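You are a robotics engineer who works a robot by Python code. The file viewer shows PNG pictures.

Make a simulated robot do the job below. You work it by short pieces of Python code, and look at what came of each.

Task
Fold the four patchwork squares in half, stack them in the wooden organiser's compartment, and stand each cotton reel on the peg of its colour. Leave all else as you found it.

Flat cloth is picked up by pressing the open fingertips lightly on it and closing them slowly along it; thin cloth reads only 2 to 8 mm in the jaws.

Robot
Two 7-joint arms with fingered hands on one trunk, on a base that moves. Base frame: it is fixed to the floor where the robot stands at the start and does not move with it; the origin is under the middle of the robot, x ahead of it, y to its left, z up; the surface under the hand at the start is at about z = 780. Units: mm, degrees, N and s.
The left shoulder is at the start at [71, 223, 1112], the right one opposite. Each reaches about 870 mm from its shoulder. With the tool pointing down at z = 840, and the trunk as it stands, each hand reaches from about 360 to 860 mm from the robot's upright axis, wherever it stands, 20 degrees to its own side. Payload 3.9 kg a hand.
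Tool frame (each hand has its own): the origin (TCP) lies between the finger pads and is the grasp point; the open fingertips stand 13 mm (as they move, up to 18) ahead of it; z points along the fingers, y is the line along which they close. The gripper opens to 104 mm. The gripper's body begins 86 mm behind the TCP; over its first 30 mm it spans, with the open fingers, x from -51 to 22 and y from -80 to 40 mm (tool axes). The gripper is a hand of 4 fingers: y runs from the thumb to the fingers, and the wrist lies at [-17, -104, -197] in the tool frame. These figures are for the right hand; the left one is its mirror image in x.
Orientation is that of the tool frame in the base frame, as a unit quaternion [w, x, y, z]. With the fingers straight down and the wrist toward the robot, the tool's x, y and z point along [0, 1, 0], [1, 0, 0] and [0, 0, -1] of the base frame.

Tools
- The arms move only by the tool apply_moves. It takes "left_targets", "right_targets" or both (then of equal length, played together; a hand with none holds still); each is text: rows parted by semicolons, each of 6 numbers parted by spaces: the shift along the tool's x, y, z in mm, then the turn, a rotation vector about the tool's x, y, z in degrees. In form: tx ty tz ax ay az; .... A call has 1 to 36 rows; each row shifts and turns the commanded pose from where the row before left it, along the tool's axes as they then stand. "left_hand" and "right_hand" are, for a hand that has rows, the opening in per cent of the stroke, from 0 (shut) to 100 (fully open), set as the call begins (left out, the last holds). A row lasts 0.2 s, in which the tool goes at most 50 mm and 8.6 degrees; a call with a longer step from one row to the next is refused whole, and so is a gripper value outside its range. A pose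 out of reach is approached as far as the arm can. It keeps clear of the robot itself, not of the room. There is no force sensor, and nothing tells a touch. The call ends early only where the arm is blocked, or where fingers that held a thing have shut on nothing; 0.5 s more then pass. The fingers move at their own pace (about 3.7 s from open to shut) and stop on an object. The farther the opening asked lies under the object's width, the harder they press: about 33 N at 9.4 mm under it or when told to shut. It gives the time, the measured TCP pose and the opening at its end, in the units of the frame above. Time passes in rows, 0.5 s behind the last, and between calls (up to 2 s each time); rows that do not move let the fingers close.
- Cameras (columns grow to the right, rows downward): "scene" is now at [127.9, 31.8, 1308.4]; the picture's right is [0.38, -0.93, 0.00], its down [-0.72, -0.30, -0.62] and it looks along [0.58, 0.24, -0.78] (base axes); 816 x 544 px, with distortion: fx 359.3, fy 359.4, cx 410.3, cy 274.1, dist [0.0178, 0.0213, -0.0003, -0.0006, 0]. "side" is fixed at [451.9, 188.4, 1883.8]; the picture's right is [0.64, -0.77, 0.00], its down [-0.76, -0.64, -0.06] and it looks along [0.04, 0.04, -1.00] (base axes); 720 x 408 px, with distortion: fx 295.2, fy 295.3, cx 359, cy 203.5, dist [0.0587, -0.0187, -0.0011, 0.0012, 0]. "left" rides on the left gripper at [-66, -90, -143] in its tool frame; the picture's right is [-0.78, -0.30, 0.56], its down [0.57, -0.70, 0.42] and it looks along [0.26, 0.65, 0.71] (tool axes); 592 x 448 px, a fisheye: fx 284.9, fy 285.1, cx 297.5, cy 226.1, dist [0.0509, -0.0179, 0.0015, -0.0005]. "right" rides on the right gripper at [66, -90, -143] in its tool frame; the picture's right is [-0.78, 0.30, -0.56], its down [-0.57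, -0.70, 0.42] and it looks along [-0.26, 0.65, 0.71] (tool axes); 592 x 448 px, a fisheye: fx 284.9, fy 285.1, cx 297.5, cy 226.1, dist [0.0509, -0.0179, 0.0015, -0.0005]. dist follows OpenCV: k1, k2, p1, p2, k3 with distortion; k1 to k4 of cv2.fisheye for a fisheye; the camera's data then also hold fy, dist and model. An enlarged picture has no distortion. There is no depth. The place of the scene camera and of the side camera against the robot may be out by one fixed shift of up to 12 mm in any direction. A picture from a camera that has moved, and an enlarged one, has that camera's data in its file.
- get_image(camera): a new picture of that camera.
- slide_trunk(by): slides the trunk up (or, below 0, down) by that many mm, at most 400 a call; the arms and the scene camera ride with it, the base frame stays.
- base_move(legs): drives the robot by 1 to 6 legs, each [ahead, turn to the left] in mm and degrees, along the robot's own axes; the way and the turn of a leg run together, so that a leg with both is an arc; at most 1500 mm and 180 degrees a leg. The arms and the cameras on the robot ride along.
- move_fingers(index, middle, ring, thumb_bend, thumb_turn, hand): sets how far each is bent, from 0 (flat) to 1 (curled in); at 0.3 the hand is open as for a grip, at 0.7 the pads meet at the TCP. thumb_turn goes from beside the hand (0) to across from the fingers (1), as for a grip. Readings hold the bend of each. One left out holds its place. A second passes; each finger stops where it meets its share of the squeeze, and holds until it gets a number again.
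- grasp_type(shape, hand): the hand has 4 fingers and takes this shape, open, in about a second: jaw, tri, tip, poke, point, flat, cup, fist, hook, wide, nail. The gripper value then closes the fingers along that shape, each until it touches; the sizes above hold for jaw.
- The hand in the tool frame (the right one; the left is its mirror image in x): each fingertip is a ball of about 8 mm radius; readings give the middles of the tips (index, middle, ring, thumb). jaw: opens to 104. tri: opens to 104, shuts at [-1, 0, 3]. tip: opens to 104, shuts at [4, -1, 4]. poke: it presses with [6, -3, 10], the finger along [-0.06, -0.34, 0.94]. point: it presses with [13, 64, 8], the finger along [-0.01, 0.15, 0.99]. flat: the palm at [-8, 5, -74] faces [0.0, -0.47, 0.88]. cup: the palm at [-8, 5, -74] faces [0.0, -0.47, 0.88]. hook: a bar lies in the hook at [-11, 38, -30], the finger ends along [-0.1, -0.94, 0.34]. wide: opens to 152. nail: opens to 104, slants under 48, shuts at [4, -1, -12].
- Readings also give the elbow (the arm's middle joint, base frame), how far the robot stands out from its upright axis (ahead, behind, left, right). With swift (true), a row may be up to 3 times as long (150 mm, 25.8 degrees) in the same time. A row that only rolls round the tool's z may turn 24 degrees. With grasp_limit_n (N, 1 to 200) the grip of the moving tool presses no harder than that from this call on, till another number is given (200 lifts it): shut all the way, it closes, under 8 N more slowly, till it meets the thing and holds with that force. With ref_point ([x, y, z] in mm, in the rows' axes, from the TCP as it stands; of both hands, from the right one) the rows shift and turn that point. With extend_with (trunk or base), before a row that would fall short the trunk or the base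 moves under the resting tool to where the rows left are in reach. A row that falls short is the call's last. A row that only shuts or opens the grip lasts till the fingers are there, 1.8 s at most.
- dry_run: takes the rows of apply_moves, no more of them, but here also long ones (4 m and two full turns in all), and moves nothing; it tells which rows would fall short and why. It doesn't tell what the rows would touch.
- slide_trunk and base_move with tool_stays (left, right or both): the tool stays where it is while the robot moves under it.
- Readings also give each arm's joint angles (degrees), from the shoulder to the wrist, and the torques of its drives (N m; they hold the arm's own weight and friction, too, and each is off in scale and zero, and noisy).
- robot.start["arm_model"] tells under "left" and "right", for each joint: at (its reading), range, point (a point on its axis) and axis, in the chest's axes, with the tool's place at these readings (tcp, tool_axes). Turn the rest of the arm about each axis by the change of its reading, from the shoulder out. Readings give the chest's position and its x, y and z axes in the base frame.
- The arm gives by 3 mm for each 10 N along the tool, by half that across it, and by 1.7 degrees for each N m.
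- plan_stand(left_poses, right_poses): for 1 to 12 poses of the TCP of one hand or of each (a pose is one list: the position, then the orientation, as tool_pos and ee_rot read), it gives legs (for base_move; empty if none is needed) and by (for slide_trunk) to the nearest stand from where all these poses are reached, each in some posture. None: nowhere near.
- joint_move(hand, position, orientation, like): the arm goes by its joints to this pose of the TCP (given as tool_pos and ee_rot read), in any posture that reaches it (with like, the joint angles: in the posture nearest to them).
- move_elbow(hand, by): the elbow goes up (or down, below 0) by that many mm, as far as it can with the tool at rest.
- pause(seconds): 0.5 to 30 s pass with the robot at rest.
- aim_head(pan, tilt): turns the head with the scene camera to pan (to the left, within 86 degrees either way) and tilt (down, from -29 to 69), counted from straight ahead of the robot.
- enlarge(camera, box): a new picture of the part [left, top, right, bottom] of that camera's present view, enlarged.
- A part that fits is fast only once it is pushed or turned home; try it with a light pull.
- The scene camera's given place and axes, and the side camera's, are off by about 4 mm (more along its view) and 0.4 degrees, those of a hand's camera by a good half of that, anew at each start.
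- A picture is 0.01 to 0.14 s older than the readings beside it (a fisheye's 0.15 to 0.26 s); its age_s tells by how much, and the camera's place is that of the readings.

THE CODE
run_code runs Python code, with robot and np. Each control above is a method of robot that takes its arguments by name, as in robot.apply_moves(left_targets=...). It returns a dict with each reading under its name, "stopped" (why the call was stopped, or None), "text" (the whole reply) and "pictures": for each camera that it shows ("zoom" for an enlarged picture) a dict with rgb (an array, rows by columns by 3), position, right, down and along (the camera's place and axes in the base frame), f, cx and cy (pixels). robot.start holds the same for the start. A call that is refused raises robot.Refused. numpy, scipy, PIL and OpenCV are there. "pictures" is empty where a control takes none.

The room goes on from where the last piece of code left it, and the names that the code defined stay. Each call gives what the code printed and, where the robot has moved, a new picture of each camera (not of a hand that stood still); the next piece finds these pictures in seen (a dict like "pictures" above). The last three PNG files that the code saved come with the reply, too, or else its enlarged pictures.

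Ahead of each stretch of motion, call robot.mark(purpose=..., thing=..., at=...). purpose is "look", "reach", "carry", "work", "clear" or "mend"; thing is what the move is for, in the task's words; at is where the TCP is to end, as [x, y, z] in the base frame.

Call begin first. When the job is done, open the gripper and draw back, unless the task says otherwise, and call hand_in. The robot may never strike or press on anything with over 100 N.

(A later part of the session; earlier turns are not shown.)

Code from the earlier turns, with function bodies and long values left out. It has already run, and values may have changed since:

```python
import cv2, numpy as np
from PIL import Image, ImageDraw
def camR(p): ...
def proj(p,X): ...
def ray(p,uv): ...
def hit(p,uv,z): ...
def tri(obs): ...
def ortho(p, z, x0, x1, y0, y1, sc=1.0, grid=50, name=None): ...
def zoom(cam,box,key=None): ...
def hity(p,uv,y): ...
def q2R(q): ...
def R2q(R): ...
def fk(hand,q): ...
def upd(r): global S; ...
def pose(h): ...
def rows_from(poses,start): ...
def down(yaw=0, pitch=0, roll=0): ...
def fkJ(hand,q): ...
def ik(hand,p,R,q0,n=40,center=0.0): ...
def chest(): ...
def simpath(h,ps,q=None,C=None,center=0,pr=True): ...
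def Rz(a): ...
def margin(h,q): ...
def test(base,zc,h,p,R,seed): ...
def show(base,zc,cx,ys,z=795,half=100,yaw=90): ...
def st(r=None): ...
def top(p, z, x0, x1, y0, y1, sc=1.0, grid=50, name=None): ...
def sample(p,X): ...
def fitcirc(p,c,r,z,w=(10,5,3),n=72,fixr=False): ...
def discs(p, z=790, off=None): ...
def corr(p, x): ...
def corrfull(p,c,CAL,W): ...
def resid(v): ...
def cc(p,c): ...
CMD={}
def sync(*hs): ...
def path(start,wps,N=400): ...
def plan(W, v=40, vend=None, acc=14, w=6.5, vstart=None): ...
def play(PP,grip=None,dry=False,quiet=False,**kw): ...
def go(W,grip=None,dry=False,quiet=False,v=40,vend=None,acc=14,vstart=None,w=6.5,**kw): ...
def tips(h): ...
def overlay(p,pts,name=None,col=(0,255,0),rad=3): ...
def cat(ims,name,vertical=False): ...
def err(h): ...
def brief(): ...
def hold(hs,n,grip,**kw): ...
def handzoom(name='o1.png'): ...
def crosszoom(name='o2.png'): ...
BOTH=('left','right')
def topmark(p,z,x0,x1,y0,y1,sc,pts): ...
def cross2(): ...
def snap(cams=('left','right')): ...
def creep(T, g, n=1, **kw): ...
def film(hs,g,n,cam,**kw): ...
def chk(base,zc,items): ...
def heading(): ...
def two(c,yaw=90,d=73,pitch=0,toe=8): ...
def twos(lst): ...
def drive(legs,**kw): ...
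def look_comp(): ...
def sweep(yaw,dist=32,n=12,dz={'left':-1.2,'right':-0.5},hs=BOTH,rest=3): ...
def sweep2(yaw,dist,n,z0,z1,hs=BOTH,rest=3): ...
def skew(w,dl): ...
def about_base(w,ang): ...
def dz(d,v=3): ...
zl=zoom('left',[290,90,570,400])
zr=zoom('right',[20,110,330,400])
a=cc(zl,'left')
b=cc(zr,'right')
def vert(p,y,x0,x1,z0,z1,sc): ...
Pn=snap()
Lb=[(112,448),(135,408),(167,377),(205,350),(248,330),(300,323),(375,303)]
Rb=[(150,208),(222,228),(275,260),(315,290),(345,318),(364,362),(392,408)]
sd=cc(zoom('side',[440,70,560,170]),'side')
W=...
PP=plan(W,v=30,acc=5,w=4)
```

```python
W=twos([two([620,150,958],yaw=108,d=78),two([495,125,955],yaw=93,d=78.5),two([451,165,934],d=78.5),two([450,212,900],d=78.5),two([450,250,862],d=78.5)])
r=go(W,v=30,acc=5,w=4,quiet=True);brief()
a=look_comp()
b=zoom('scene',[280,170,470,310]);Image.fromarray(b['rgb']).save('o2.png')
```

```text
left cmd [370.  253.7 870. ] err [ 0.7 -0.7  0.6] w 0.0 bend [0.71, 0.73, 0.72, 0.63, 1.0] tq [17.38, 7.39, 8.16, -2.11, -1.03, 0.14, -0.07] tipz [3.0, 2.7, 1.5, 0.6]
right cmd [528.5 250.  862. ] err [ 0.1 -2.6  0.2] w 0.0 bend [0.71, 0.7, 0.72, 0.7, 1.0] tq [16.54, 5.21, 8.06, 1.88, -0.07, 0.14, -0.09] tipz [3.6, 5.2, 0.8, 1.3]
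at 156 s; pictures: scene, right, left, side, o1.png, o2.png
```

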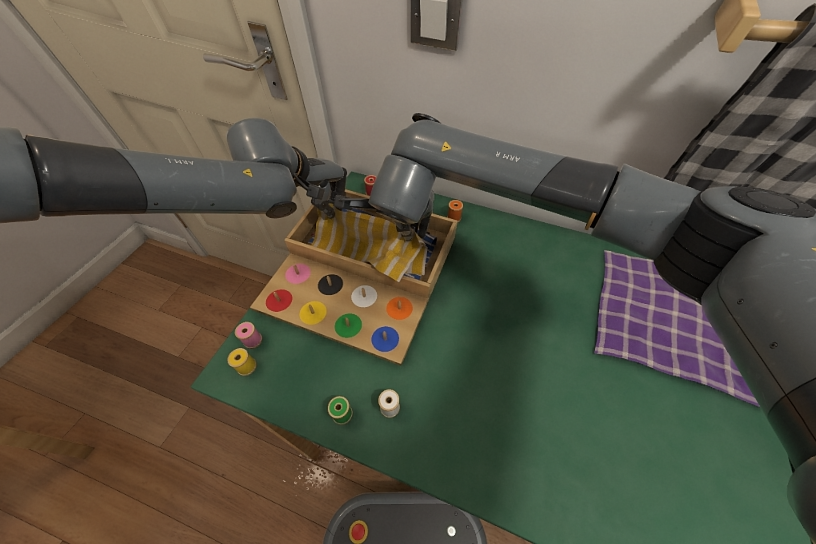

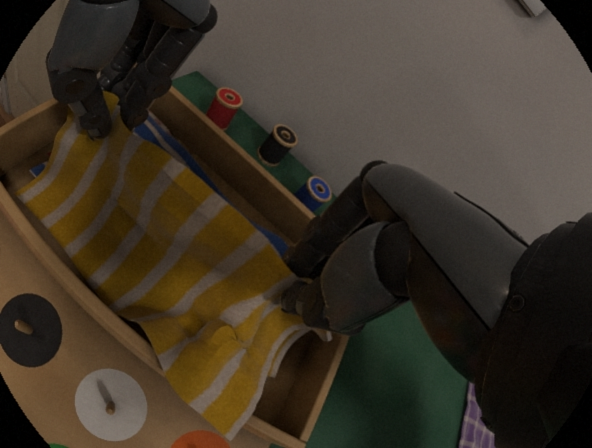

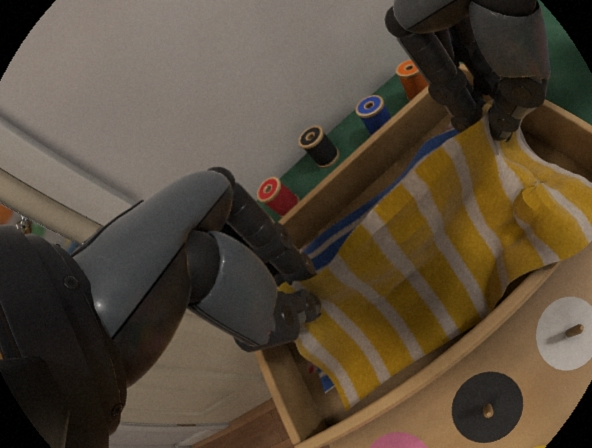

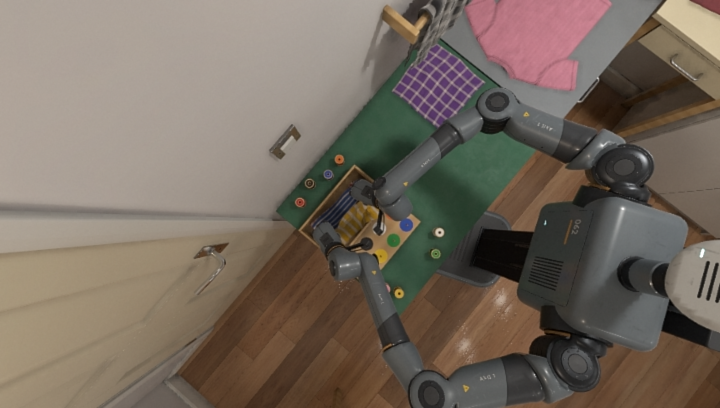

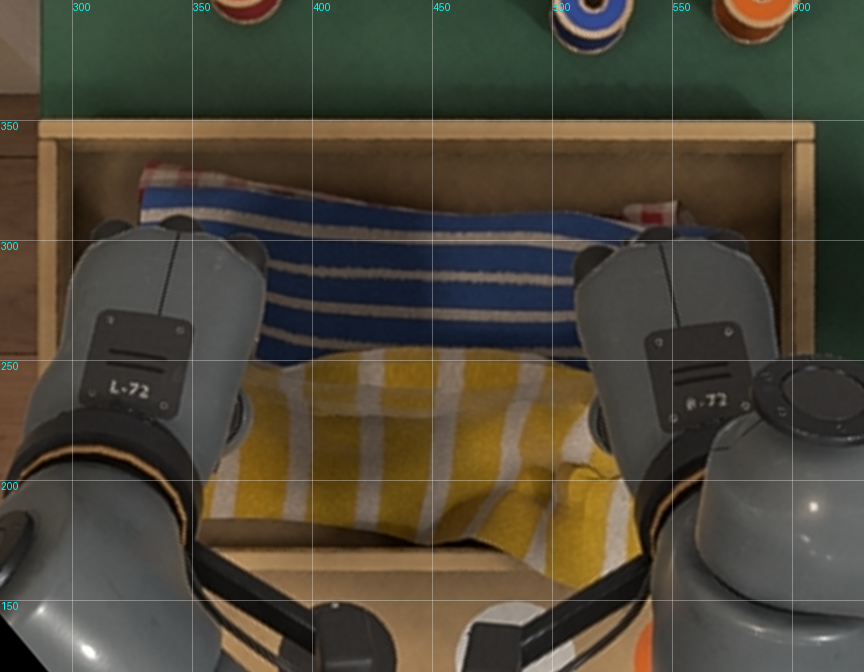

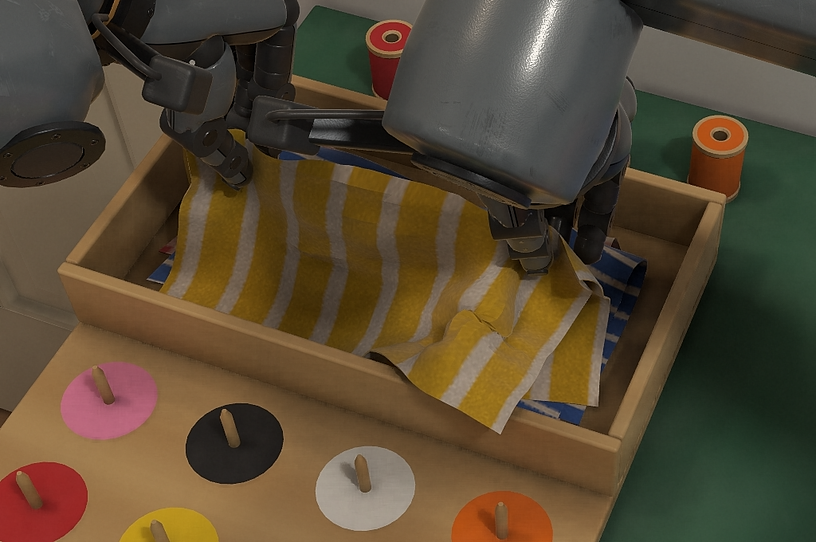

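```python
r=go(twos([skew(two([451,279,842],d=77.5),[0,-5,0]),skew(two([451,294,820],d=77.5),[0,-9,0])]),v=12,acc=5,quiet=True);brief()
a=look_comp()
b=zoom('scene',[280,170,470,310]);Image.fromarray(b['rgb']).save('o2.png')
```

```text
left cmd [372.  288.7 828. ] err [ 0.8 -0.6  0.6] w 0.0 bend [0.71, 0.73, 0.72, 0.63, 1.0] tq [18.7, 6.35, 7.82, -1.94, -0.88, 0.51, -0.02] tipz [3.0, 2.7, 1.5, 0.6]
right cmd [528.5 294.  820. ] err [ 0.5 -1.9 -0.2] w 0.0 bend [0.71, 0.7, 0.72, 0.7, 1.0] tq [18.08, 4.76, 7.4, 2.35, -0.07, -0.17, 0.0] tipz [3.6, 5.2, 0.8, 1.3]
at 158 s; pictures: scene, right, left, side, o1.png, o2.png
```

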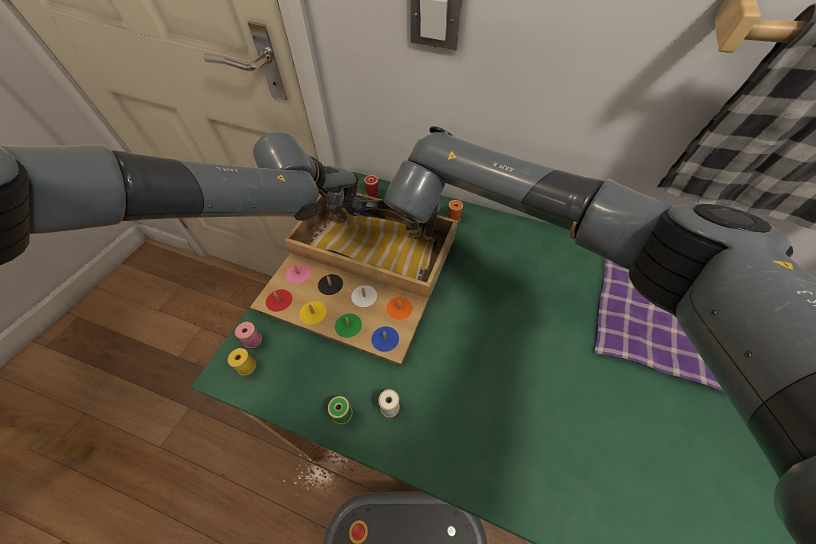

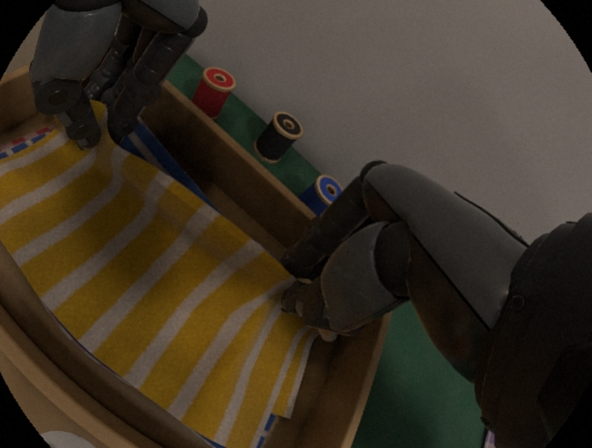

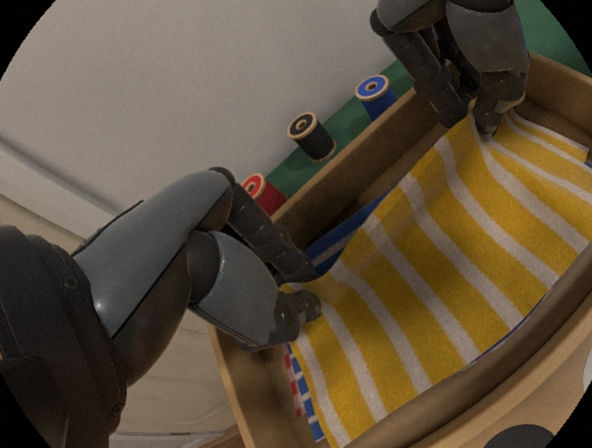

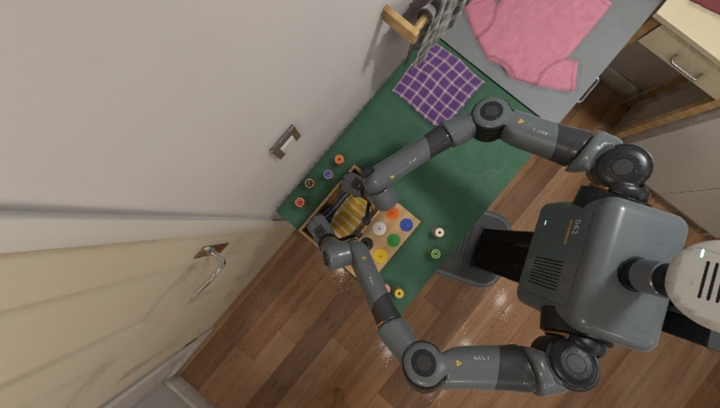

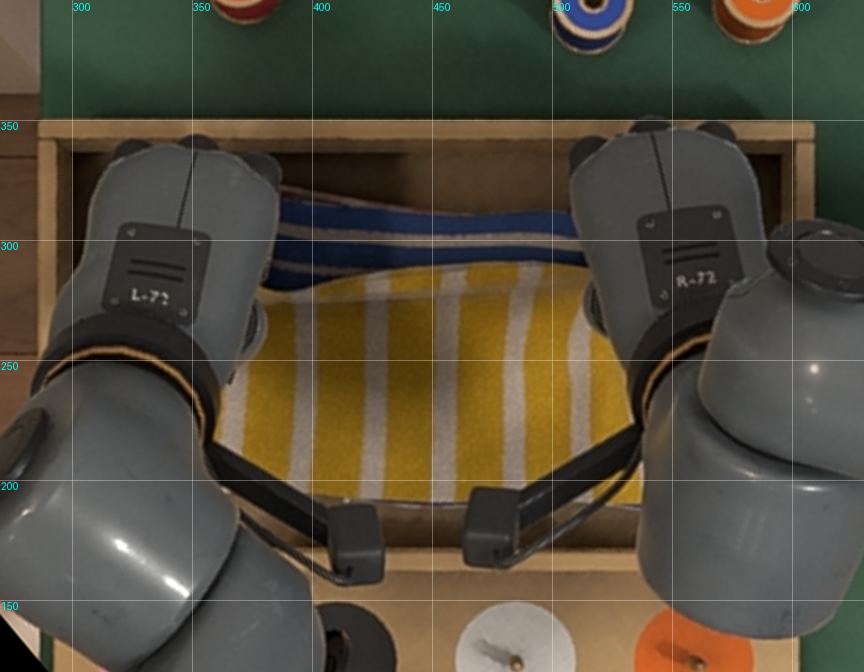

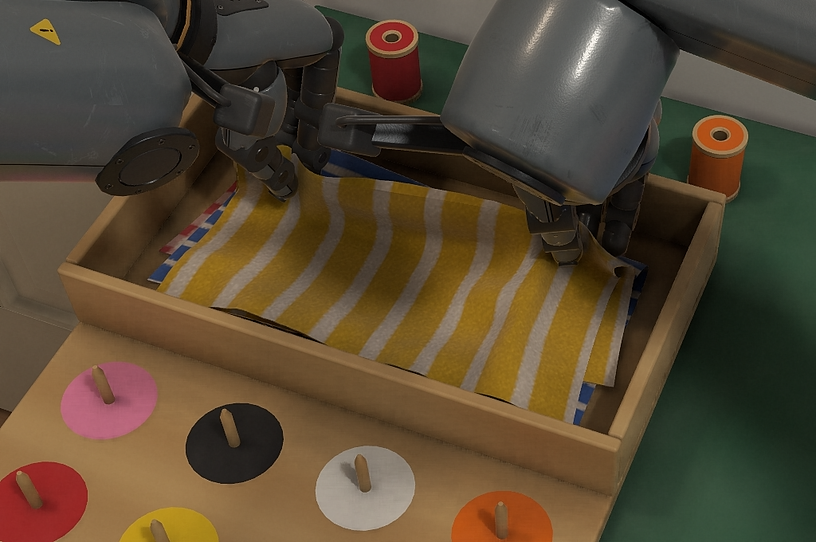

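```python
Pn=snap();cat([top(cc(Pn[c],c),800,290,610,160,340,1.9,grid=20) for c in BOTH],'o1.png')
top(cc(b,'scene'),800,290,610,160,340,3,grid=20,name='o2.png')
zl=zoom('left',[260,310,400,448]);zr=zoom('right',[200,310,340,448]);cat([Image.fromarray(z['rgb']) for z in(zl,zr)],'o3.png')
```

```text
at 158 s; pictures: o1.png, o2.png, o3.png
```

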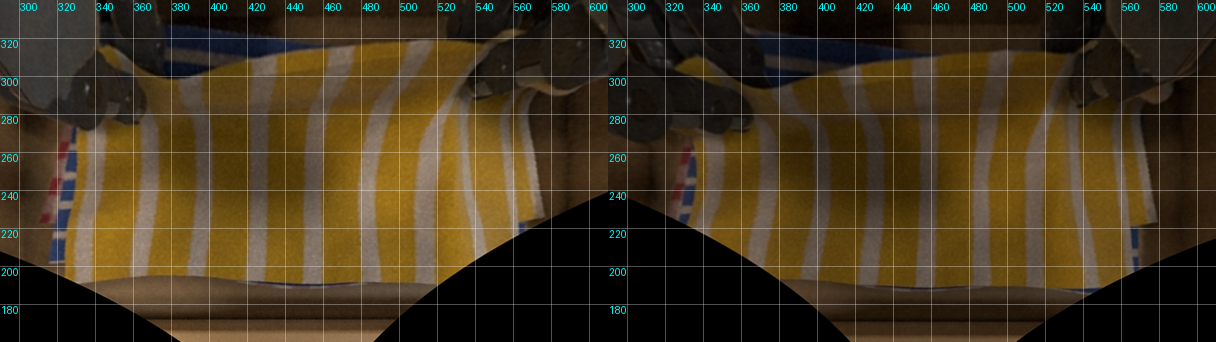

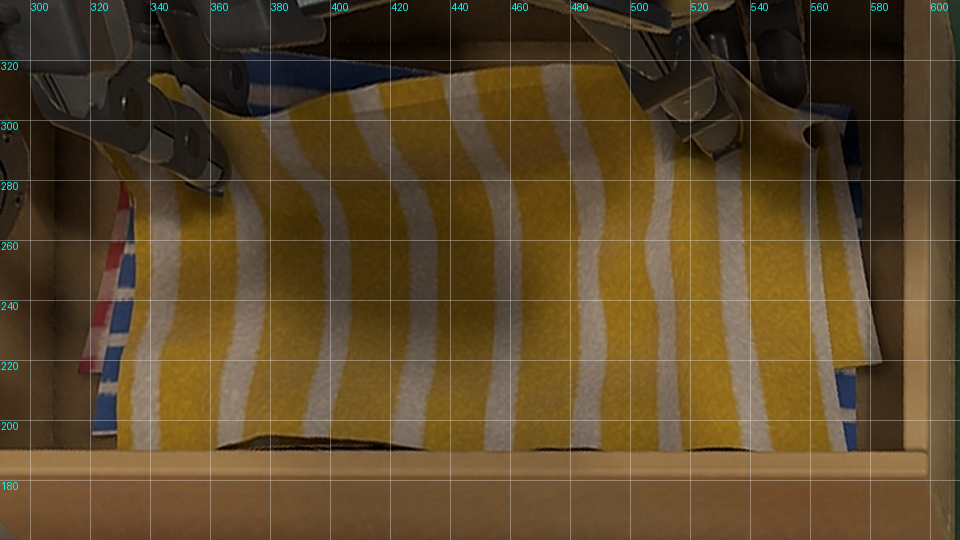

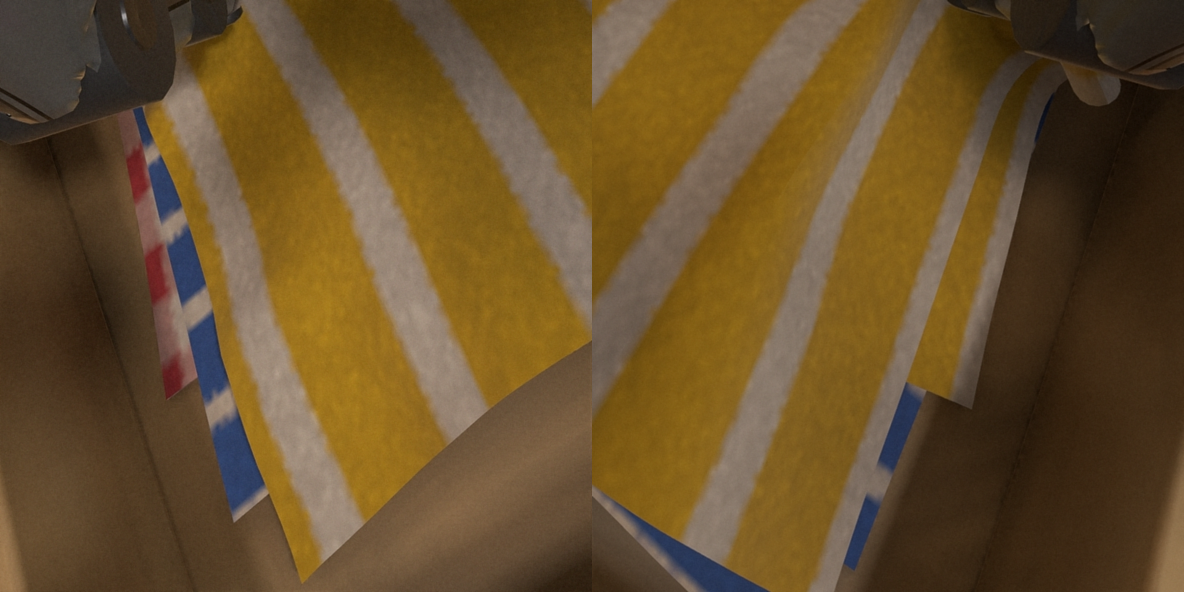

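```python
robot.mark(purpose='mend',thing='folded yellow square, even its right corners',at=[528,291,808])
p,R=CMD['right']
PP={'right':[(p+[0,-min(21,3.0*k),np.interp(k,[0,4,7,12],[0,5,5,-12])],down(96,0.5)) for k in range(1,14)]}
r=play(PP,grip=36,quiet=True);brief()
handzoom('o2.png');crosszoom('o3.png')
Pn=snap();cat([top(cc(Pn[c],c),800,290,610,160,340,1.9,grid=20) for c in BOTH],'o1.png')
```

```text
left cmd [372.  288.7 828. ] err [ 0.7 -0.7  0.4] w 0.0 bend [0.71, 0.73, 0.72, 0.63, 1.0] tq [19.04, 5.57, 7.9, -1.75, -0.74, 0.56, -0.04] tipz [3.0, 2.7, 1.5, 0.6]
right cmd [528.5 273.  808. ] err [ 0.3 -1.6  0. ] w 38.4 bend [0.56, 0.56, 0.56, 0.55, 1.0] tq [18.12, 3.62, 7.12, 2.4, -0.03, -0.14, 0.08] tipz [3.3, 4.5, 0.4, 3.0]
at 160 s; pictures: scene, right, side, o2.png, o3.png, o1.png
```

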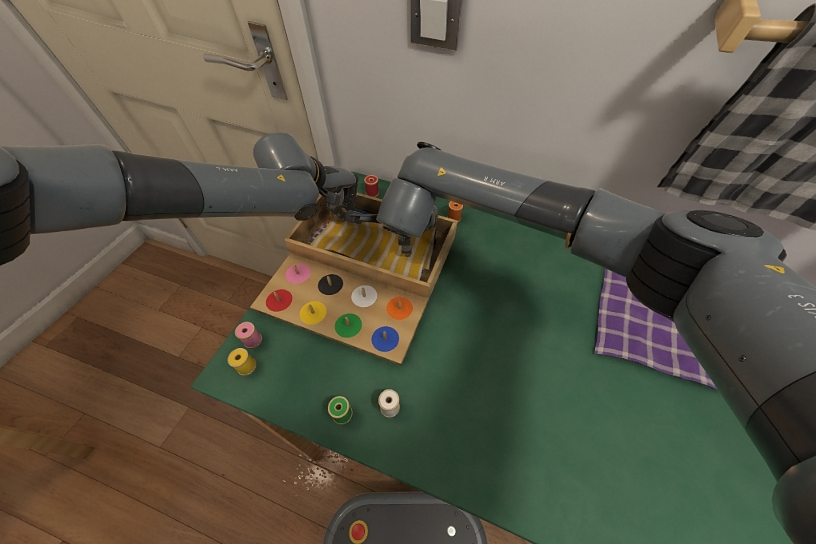

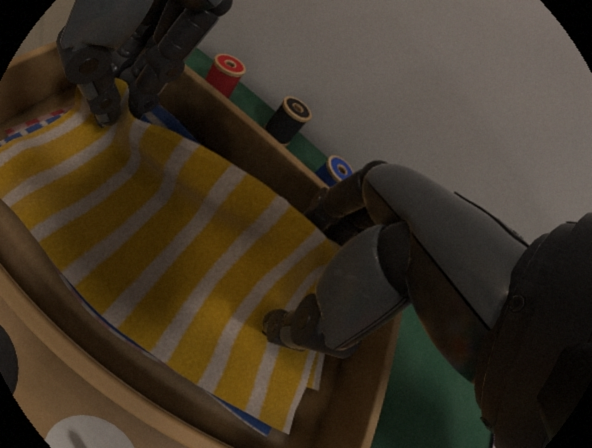

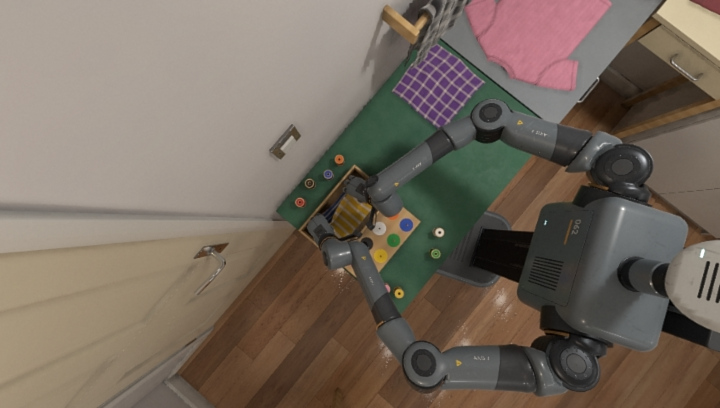

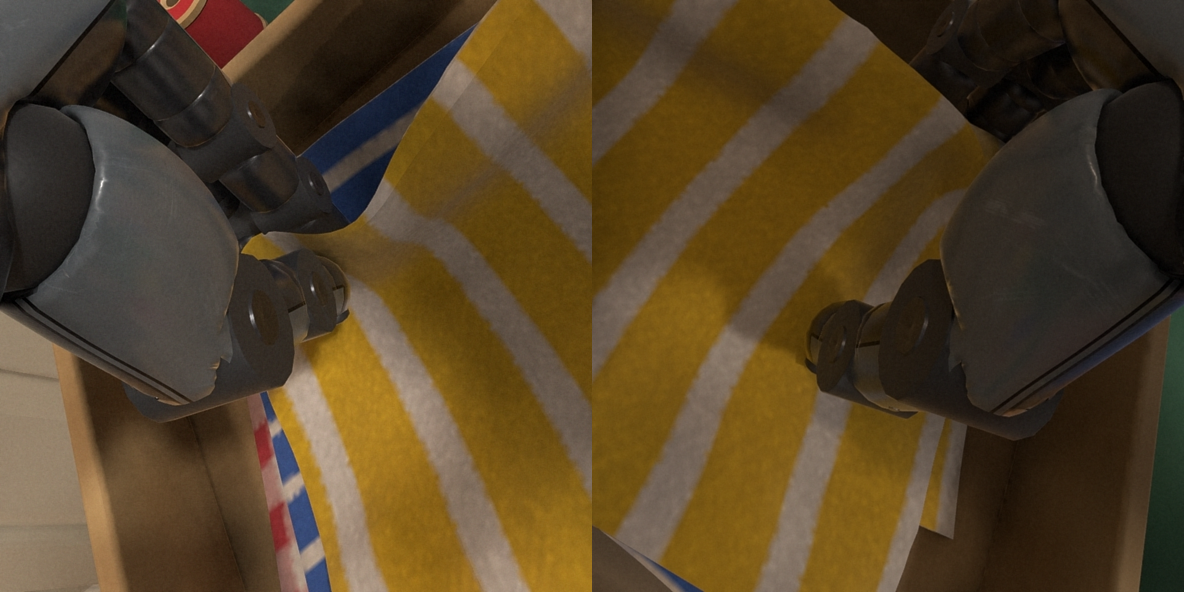

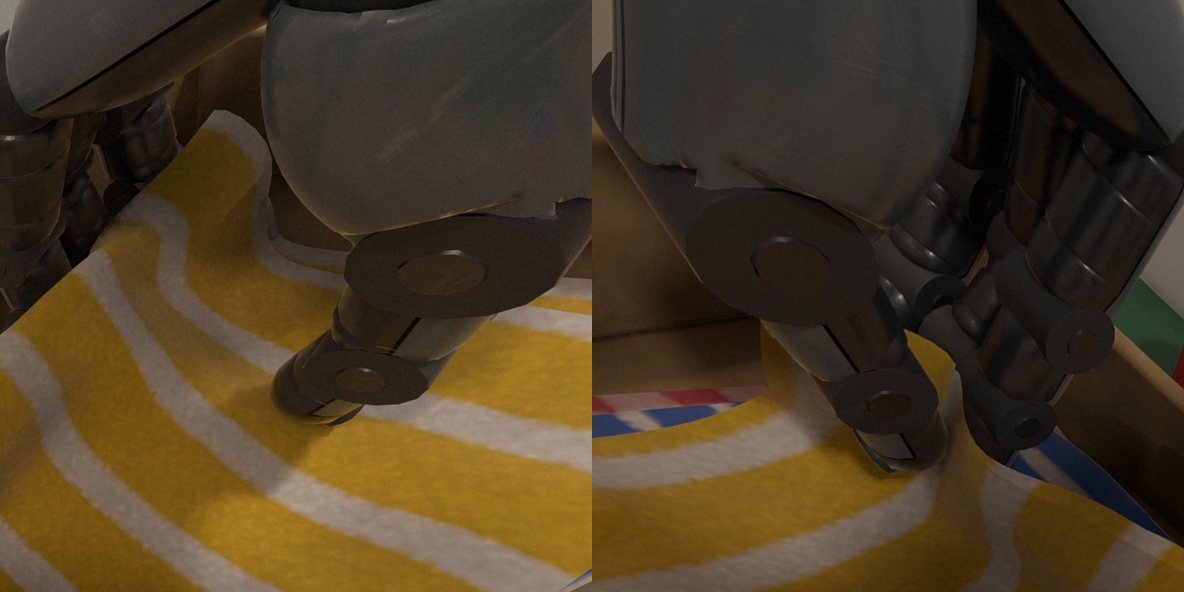

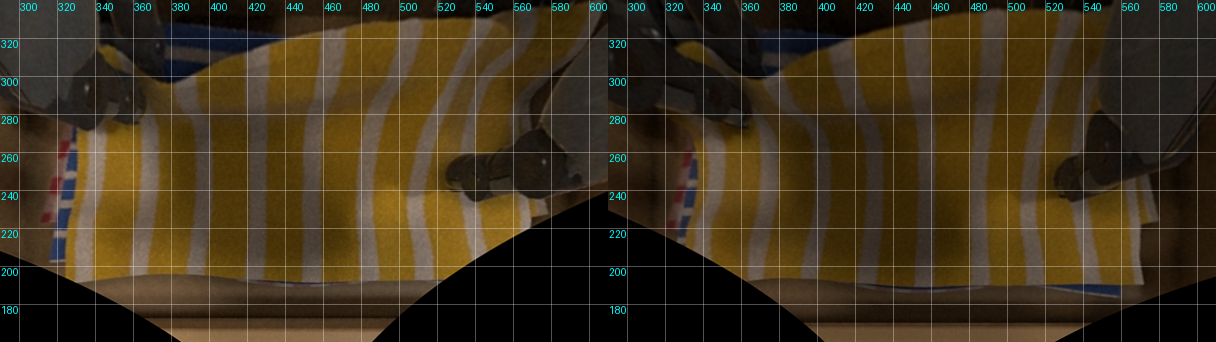

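```python
r=dz({'right':-4});brief();crosszoom('o3.png')
```

```text
left cmd [372.  288.7 828. ] err [ 0.7 -0.7  0.6] w 0.0 bend [0.71, 0.73, 0.72, 0.63, 1.0] tq [19.31, 5.51, 7.83, -1.98, -0.78, 0.56, -0.01] tipz [3.0, 2.7, 1.5, 0.6]
right cmd [528.5 273.  804. ] err [ 0.5 -1.9  0.8] w 37.8 bend [0.56, 0.56, 0.56, 0.55, 1.0] tq [17.61, 2.92, 7.31, 1.91, 0.17, -0.28, -0.02] tipz [3.3, 3.3, -0.1, 3.3]
at 161 s; pictures: scene, right, side, o3.png
```

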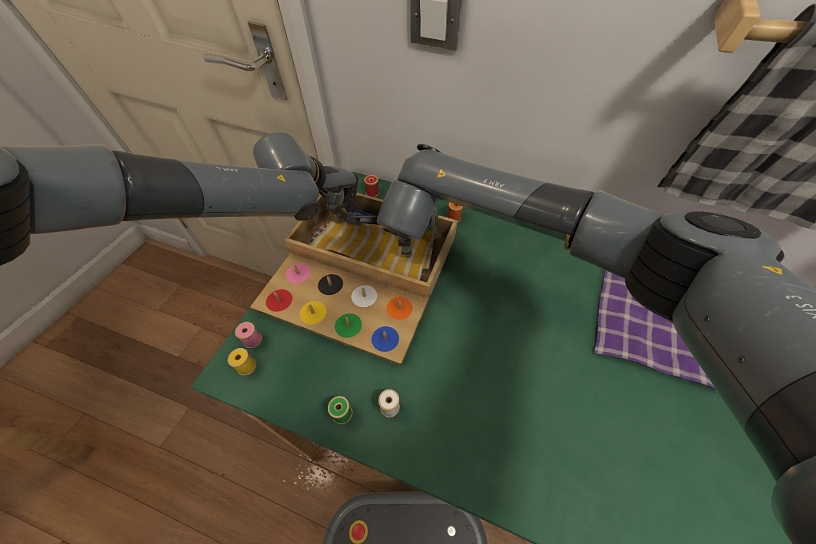

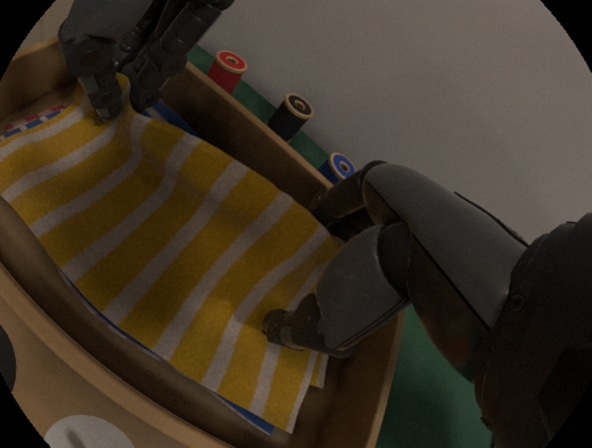

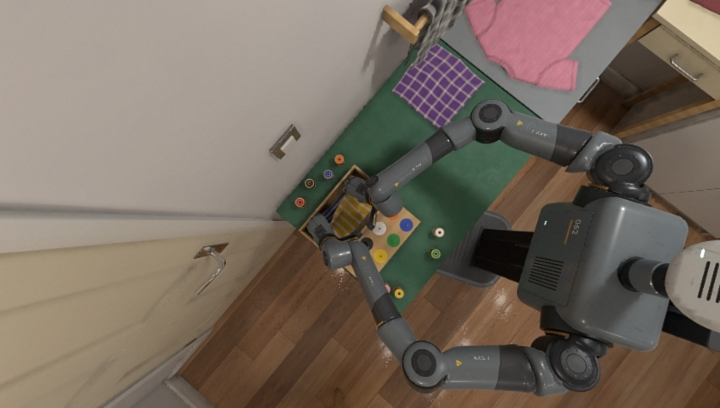

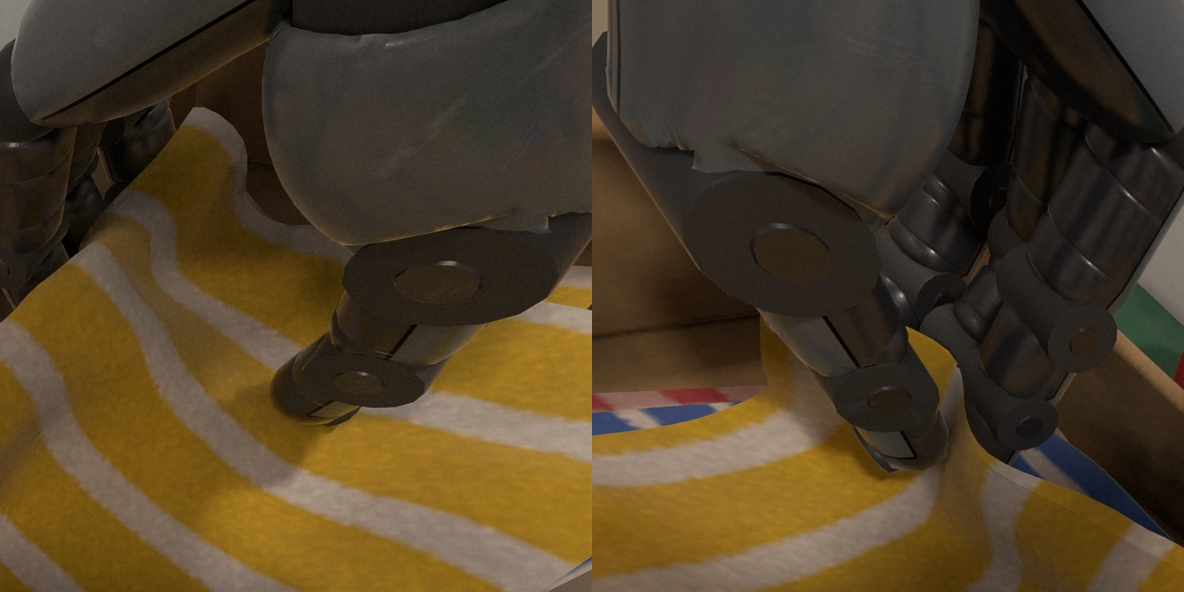

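```python
r=sweep2(90,14,7,{'right':0},{'right':2},hs=['right']);brief()
Pn=snap();cat([top(cc(Pn[c],c),800,290,610,160,340,1.9,grid=20) for c in BOTH],'o1.png')
b=zoom('scene',[280,170,470,310]);Image.fromarray(b['rgb']).save('o2.png');crosszoom('o3.png')
```

```text
left cmd [372.  288.7 828. ] err [ 0.6 -0.6  0.4] w 0.0 bend [0.71, 0.73, 0.72, 0.63, 1.0] tq [19.21, 5.6, 7.74, -1.82, -0.74, 0.56, 0.0] tipz [3.0, 2.7, 1.5, 0.6]
right cmd [528.5 287.  806. ] err [ 0.4 -2.1  0.6] w 0.0 bend [0.7, 0.7, 0.72, 0.7, 1.0] tq [17.72, 3.83, 7.32, 2.11, -0.05, -0.12, -0.07] tipz [4.0, 5.6, 0.8, 3.3]
at 164 s; pictures: scene, right, side, o1.png, o2.png, o3.png
```

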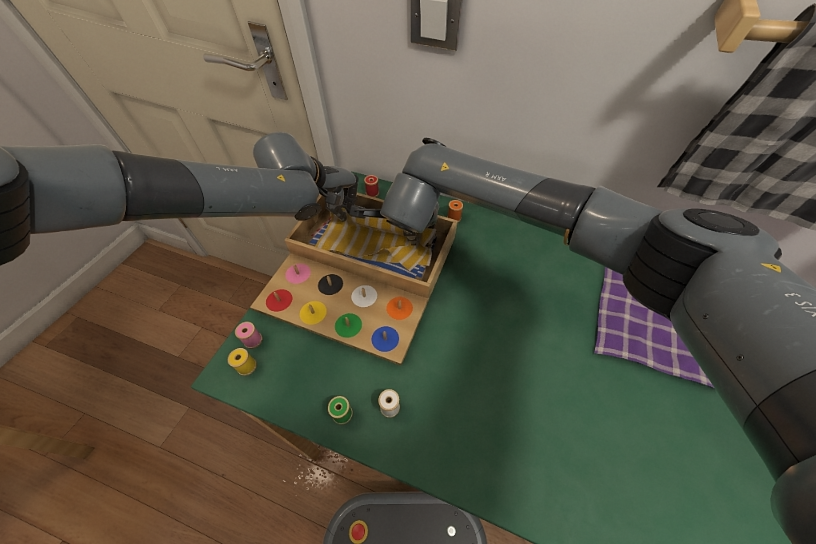

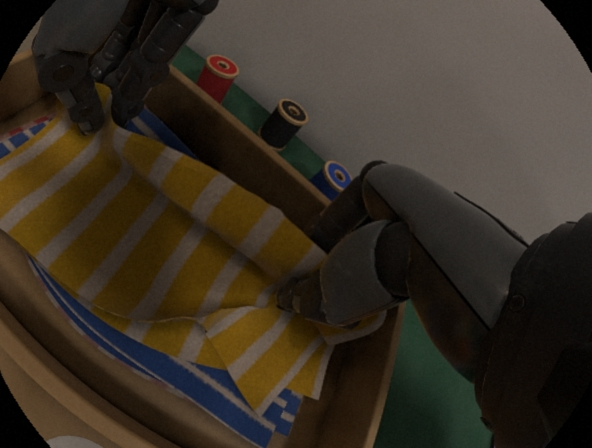

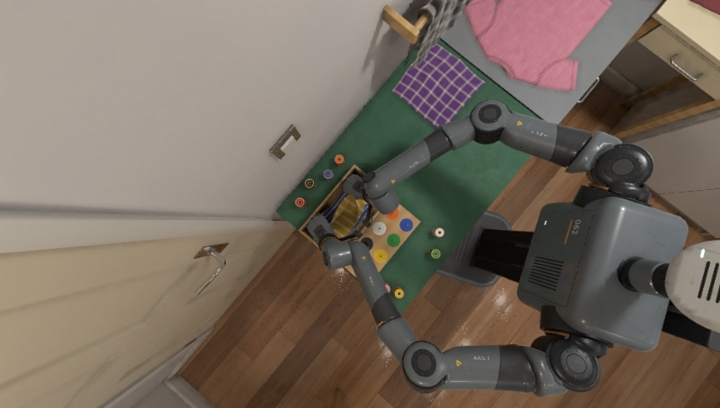

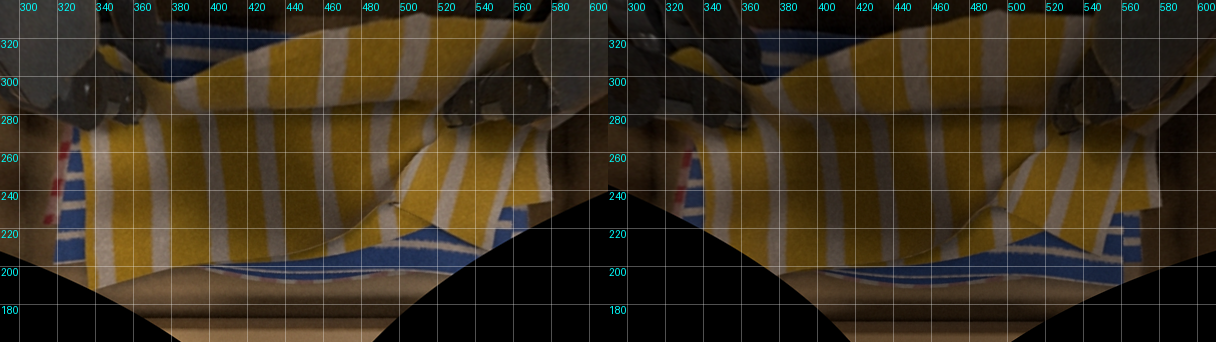

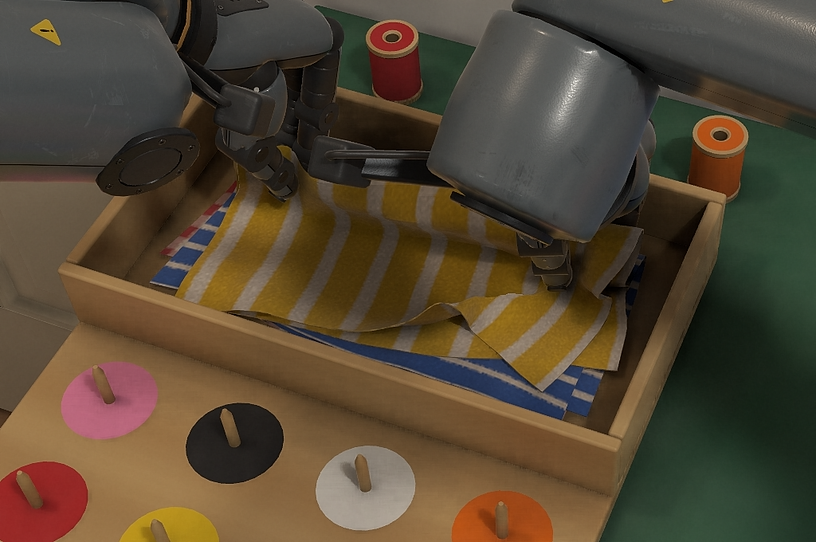

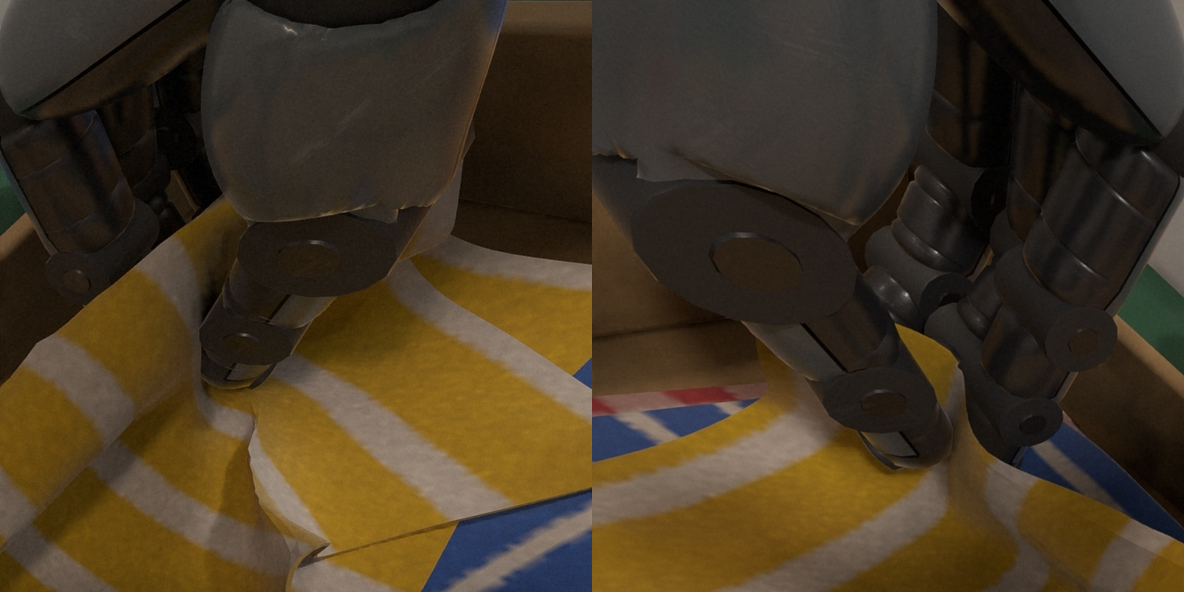

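```python
robot.mark(purpose='mend',thing='folded yellow square, let it hang straight and lay it again',at=[528,266,815])
def sk2(c,dr,d=77):
    w=two(c,d=d);w['right']=(w['right'][0]+np.array(dr,float),w['right'][1]);return w
W=twos([sk2([451,274,852],[0,0,-16]),sk2([451,240,895],[0,0,-20]),sk2([451,205,915],[0,0,-22])])
r=go(W,v=16,acc=5,vstart=4,quiet=True);brief()
b=zoom('scene',[280,170,470,310]);Image.fromarray(b['rgb']).save('o2.png');a=look_comp()
```

```text
left cmd [372.5 208.7 923. ] err [-0.1 -1.3  0.3] w 0.0 bend [0.71, 0.73, 0.72, 0.63, 1.0] tq [16.39, 4.77, 9.01, -1.15, -0.79, 0.53, -0.07] tipz [3.0, 2.7, 1.5, 0.6]
right cmd [528. 205. 893.] err [ 1.  -2.3  0.8] w 0.0 bend [0.7, 0.7, 0.72, 0.7, 1.0] tq [16.67, 4.09, 9.06, 1.9, 0.02, -0.04, 0.07] tipz [4.4, 5.5, 0.8, 2.8]
at 167 s; pictures: scene, right, left, side, o2.png, o1.png
```

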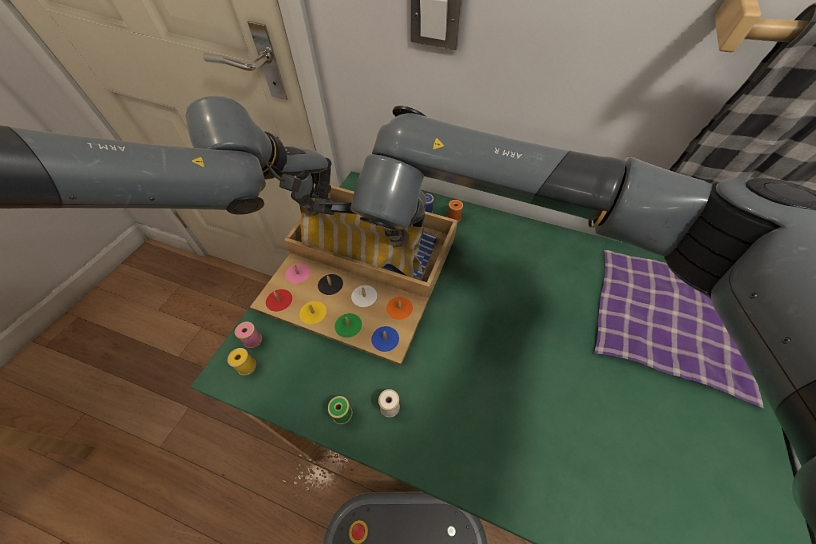

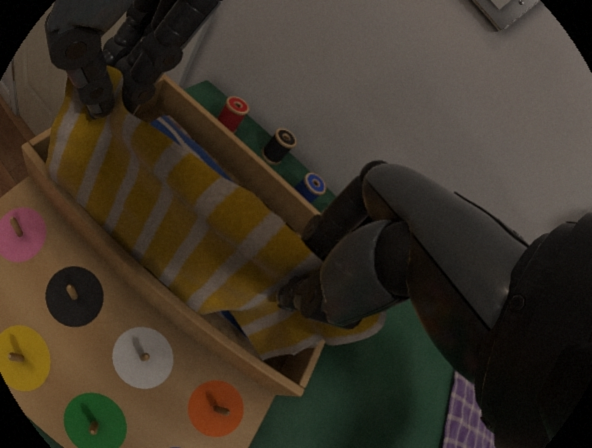

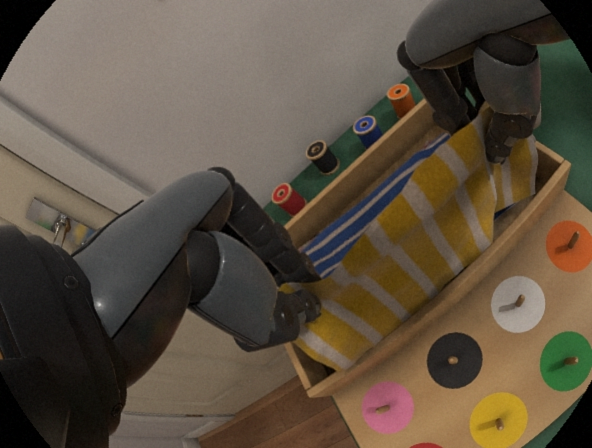

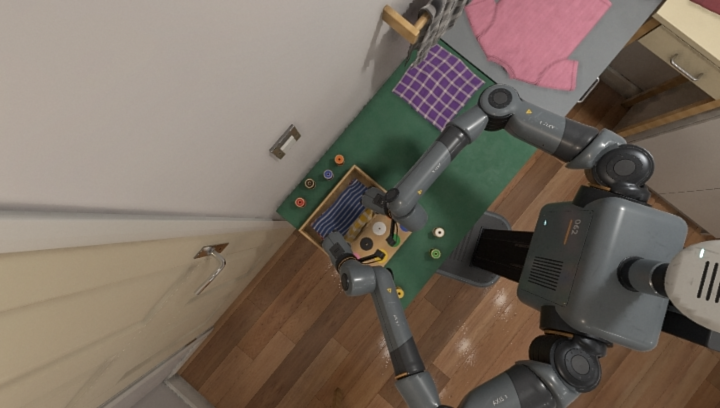

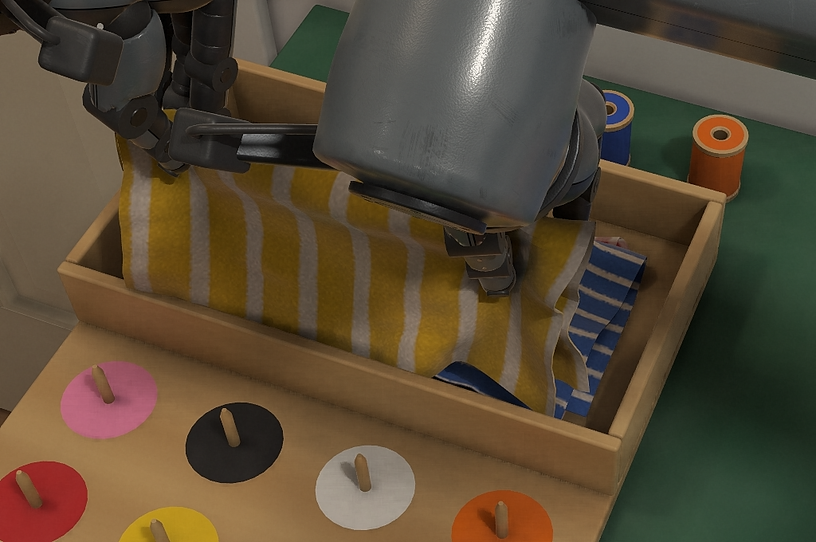

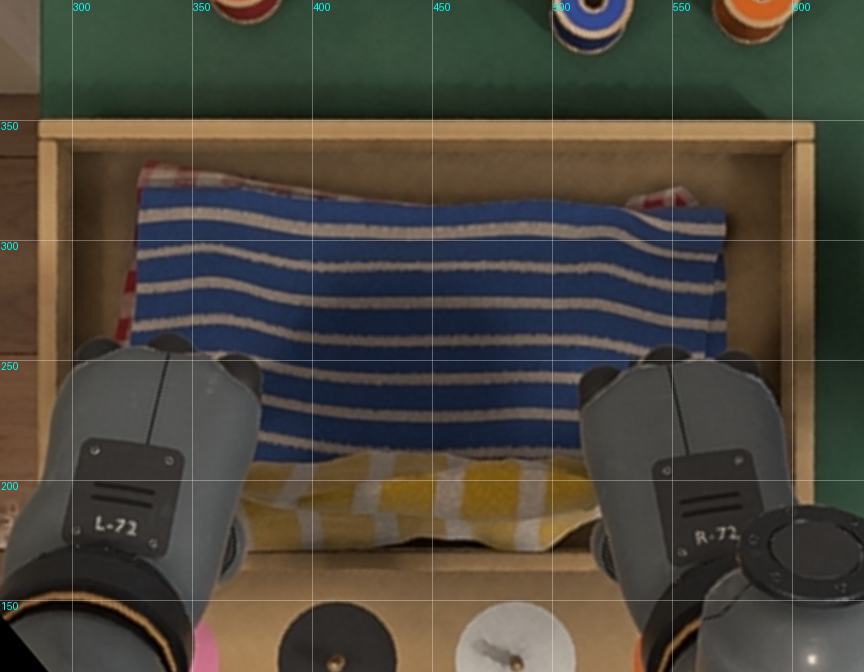

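```python
brief()
print({h:CMD[h][0] for h in CMD})
```

```text
left cmd [372.5 208.7 923. ] err [-0.1 -1.3  0.3] w 0.0 bend [0.71, 0.73, 0.72, 0.63, 1.0] tq [16.39, 4.77, 9.01, -1.15, -0.79, 0.53, -0.07] tipz [3.0, 2.7, 1.5, 0.6]
right cmd [528. 205. 893.] err [ 1.  -2.3  0.8] w 0.0 bend [0.7, 0.7, 0.72, 0.7, 1.0] tq [16.67, 4.09, 9.06, 1.9, 0.02, -0.04, 0.07] tipz [4.4, 5.5, 0.8, 2.8]
{'left': array([372.5, 208.7, 923. ]), 'right': array([528., 205., 893.])}
at 167 s; pictures: none, as the robot has not moved
```

```python
a=zoom('scene',[280,150,480,310])
b=robot.get_image(camera='left');c=robot.get_image(camera='right')
from PIL import Image
Image.fromarray(a['rgb']).save('o1.png')
Image.fromarray(np.hstack([b['pictures']['left']['rgb'],c['pictures']['right']['rgb']])).save('o2.png')
s=robot.get_image(camera='scene');Image.fromarray(s['pictures']['scene']['rgb']).save('o3.png')
```

```text
at 167 s; pictures: o1.png, o2.png, o3.png
```

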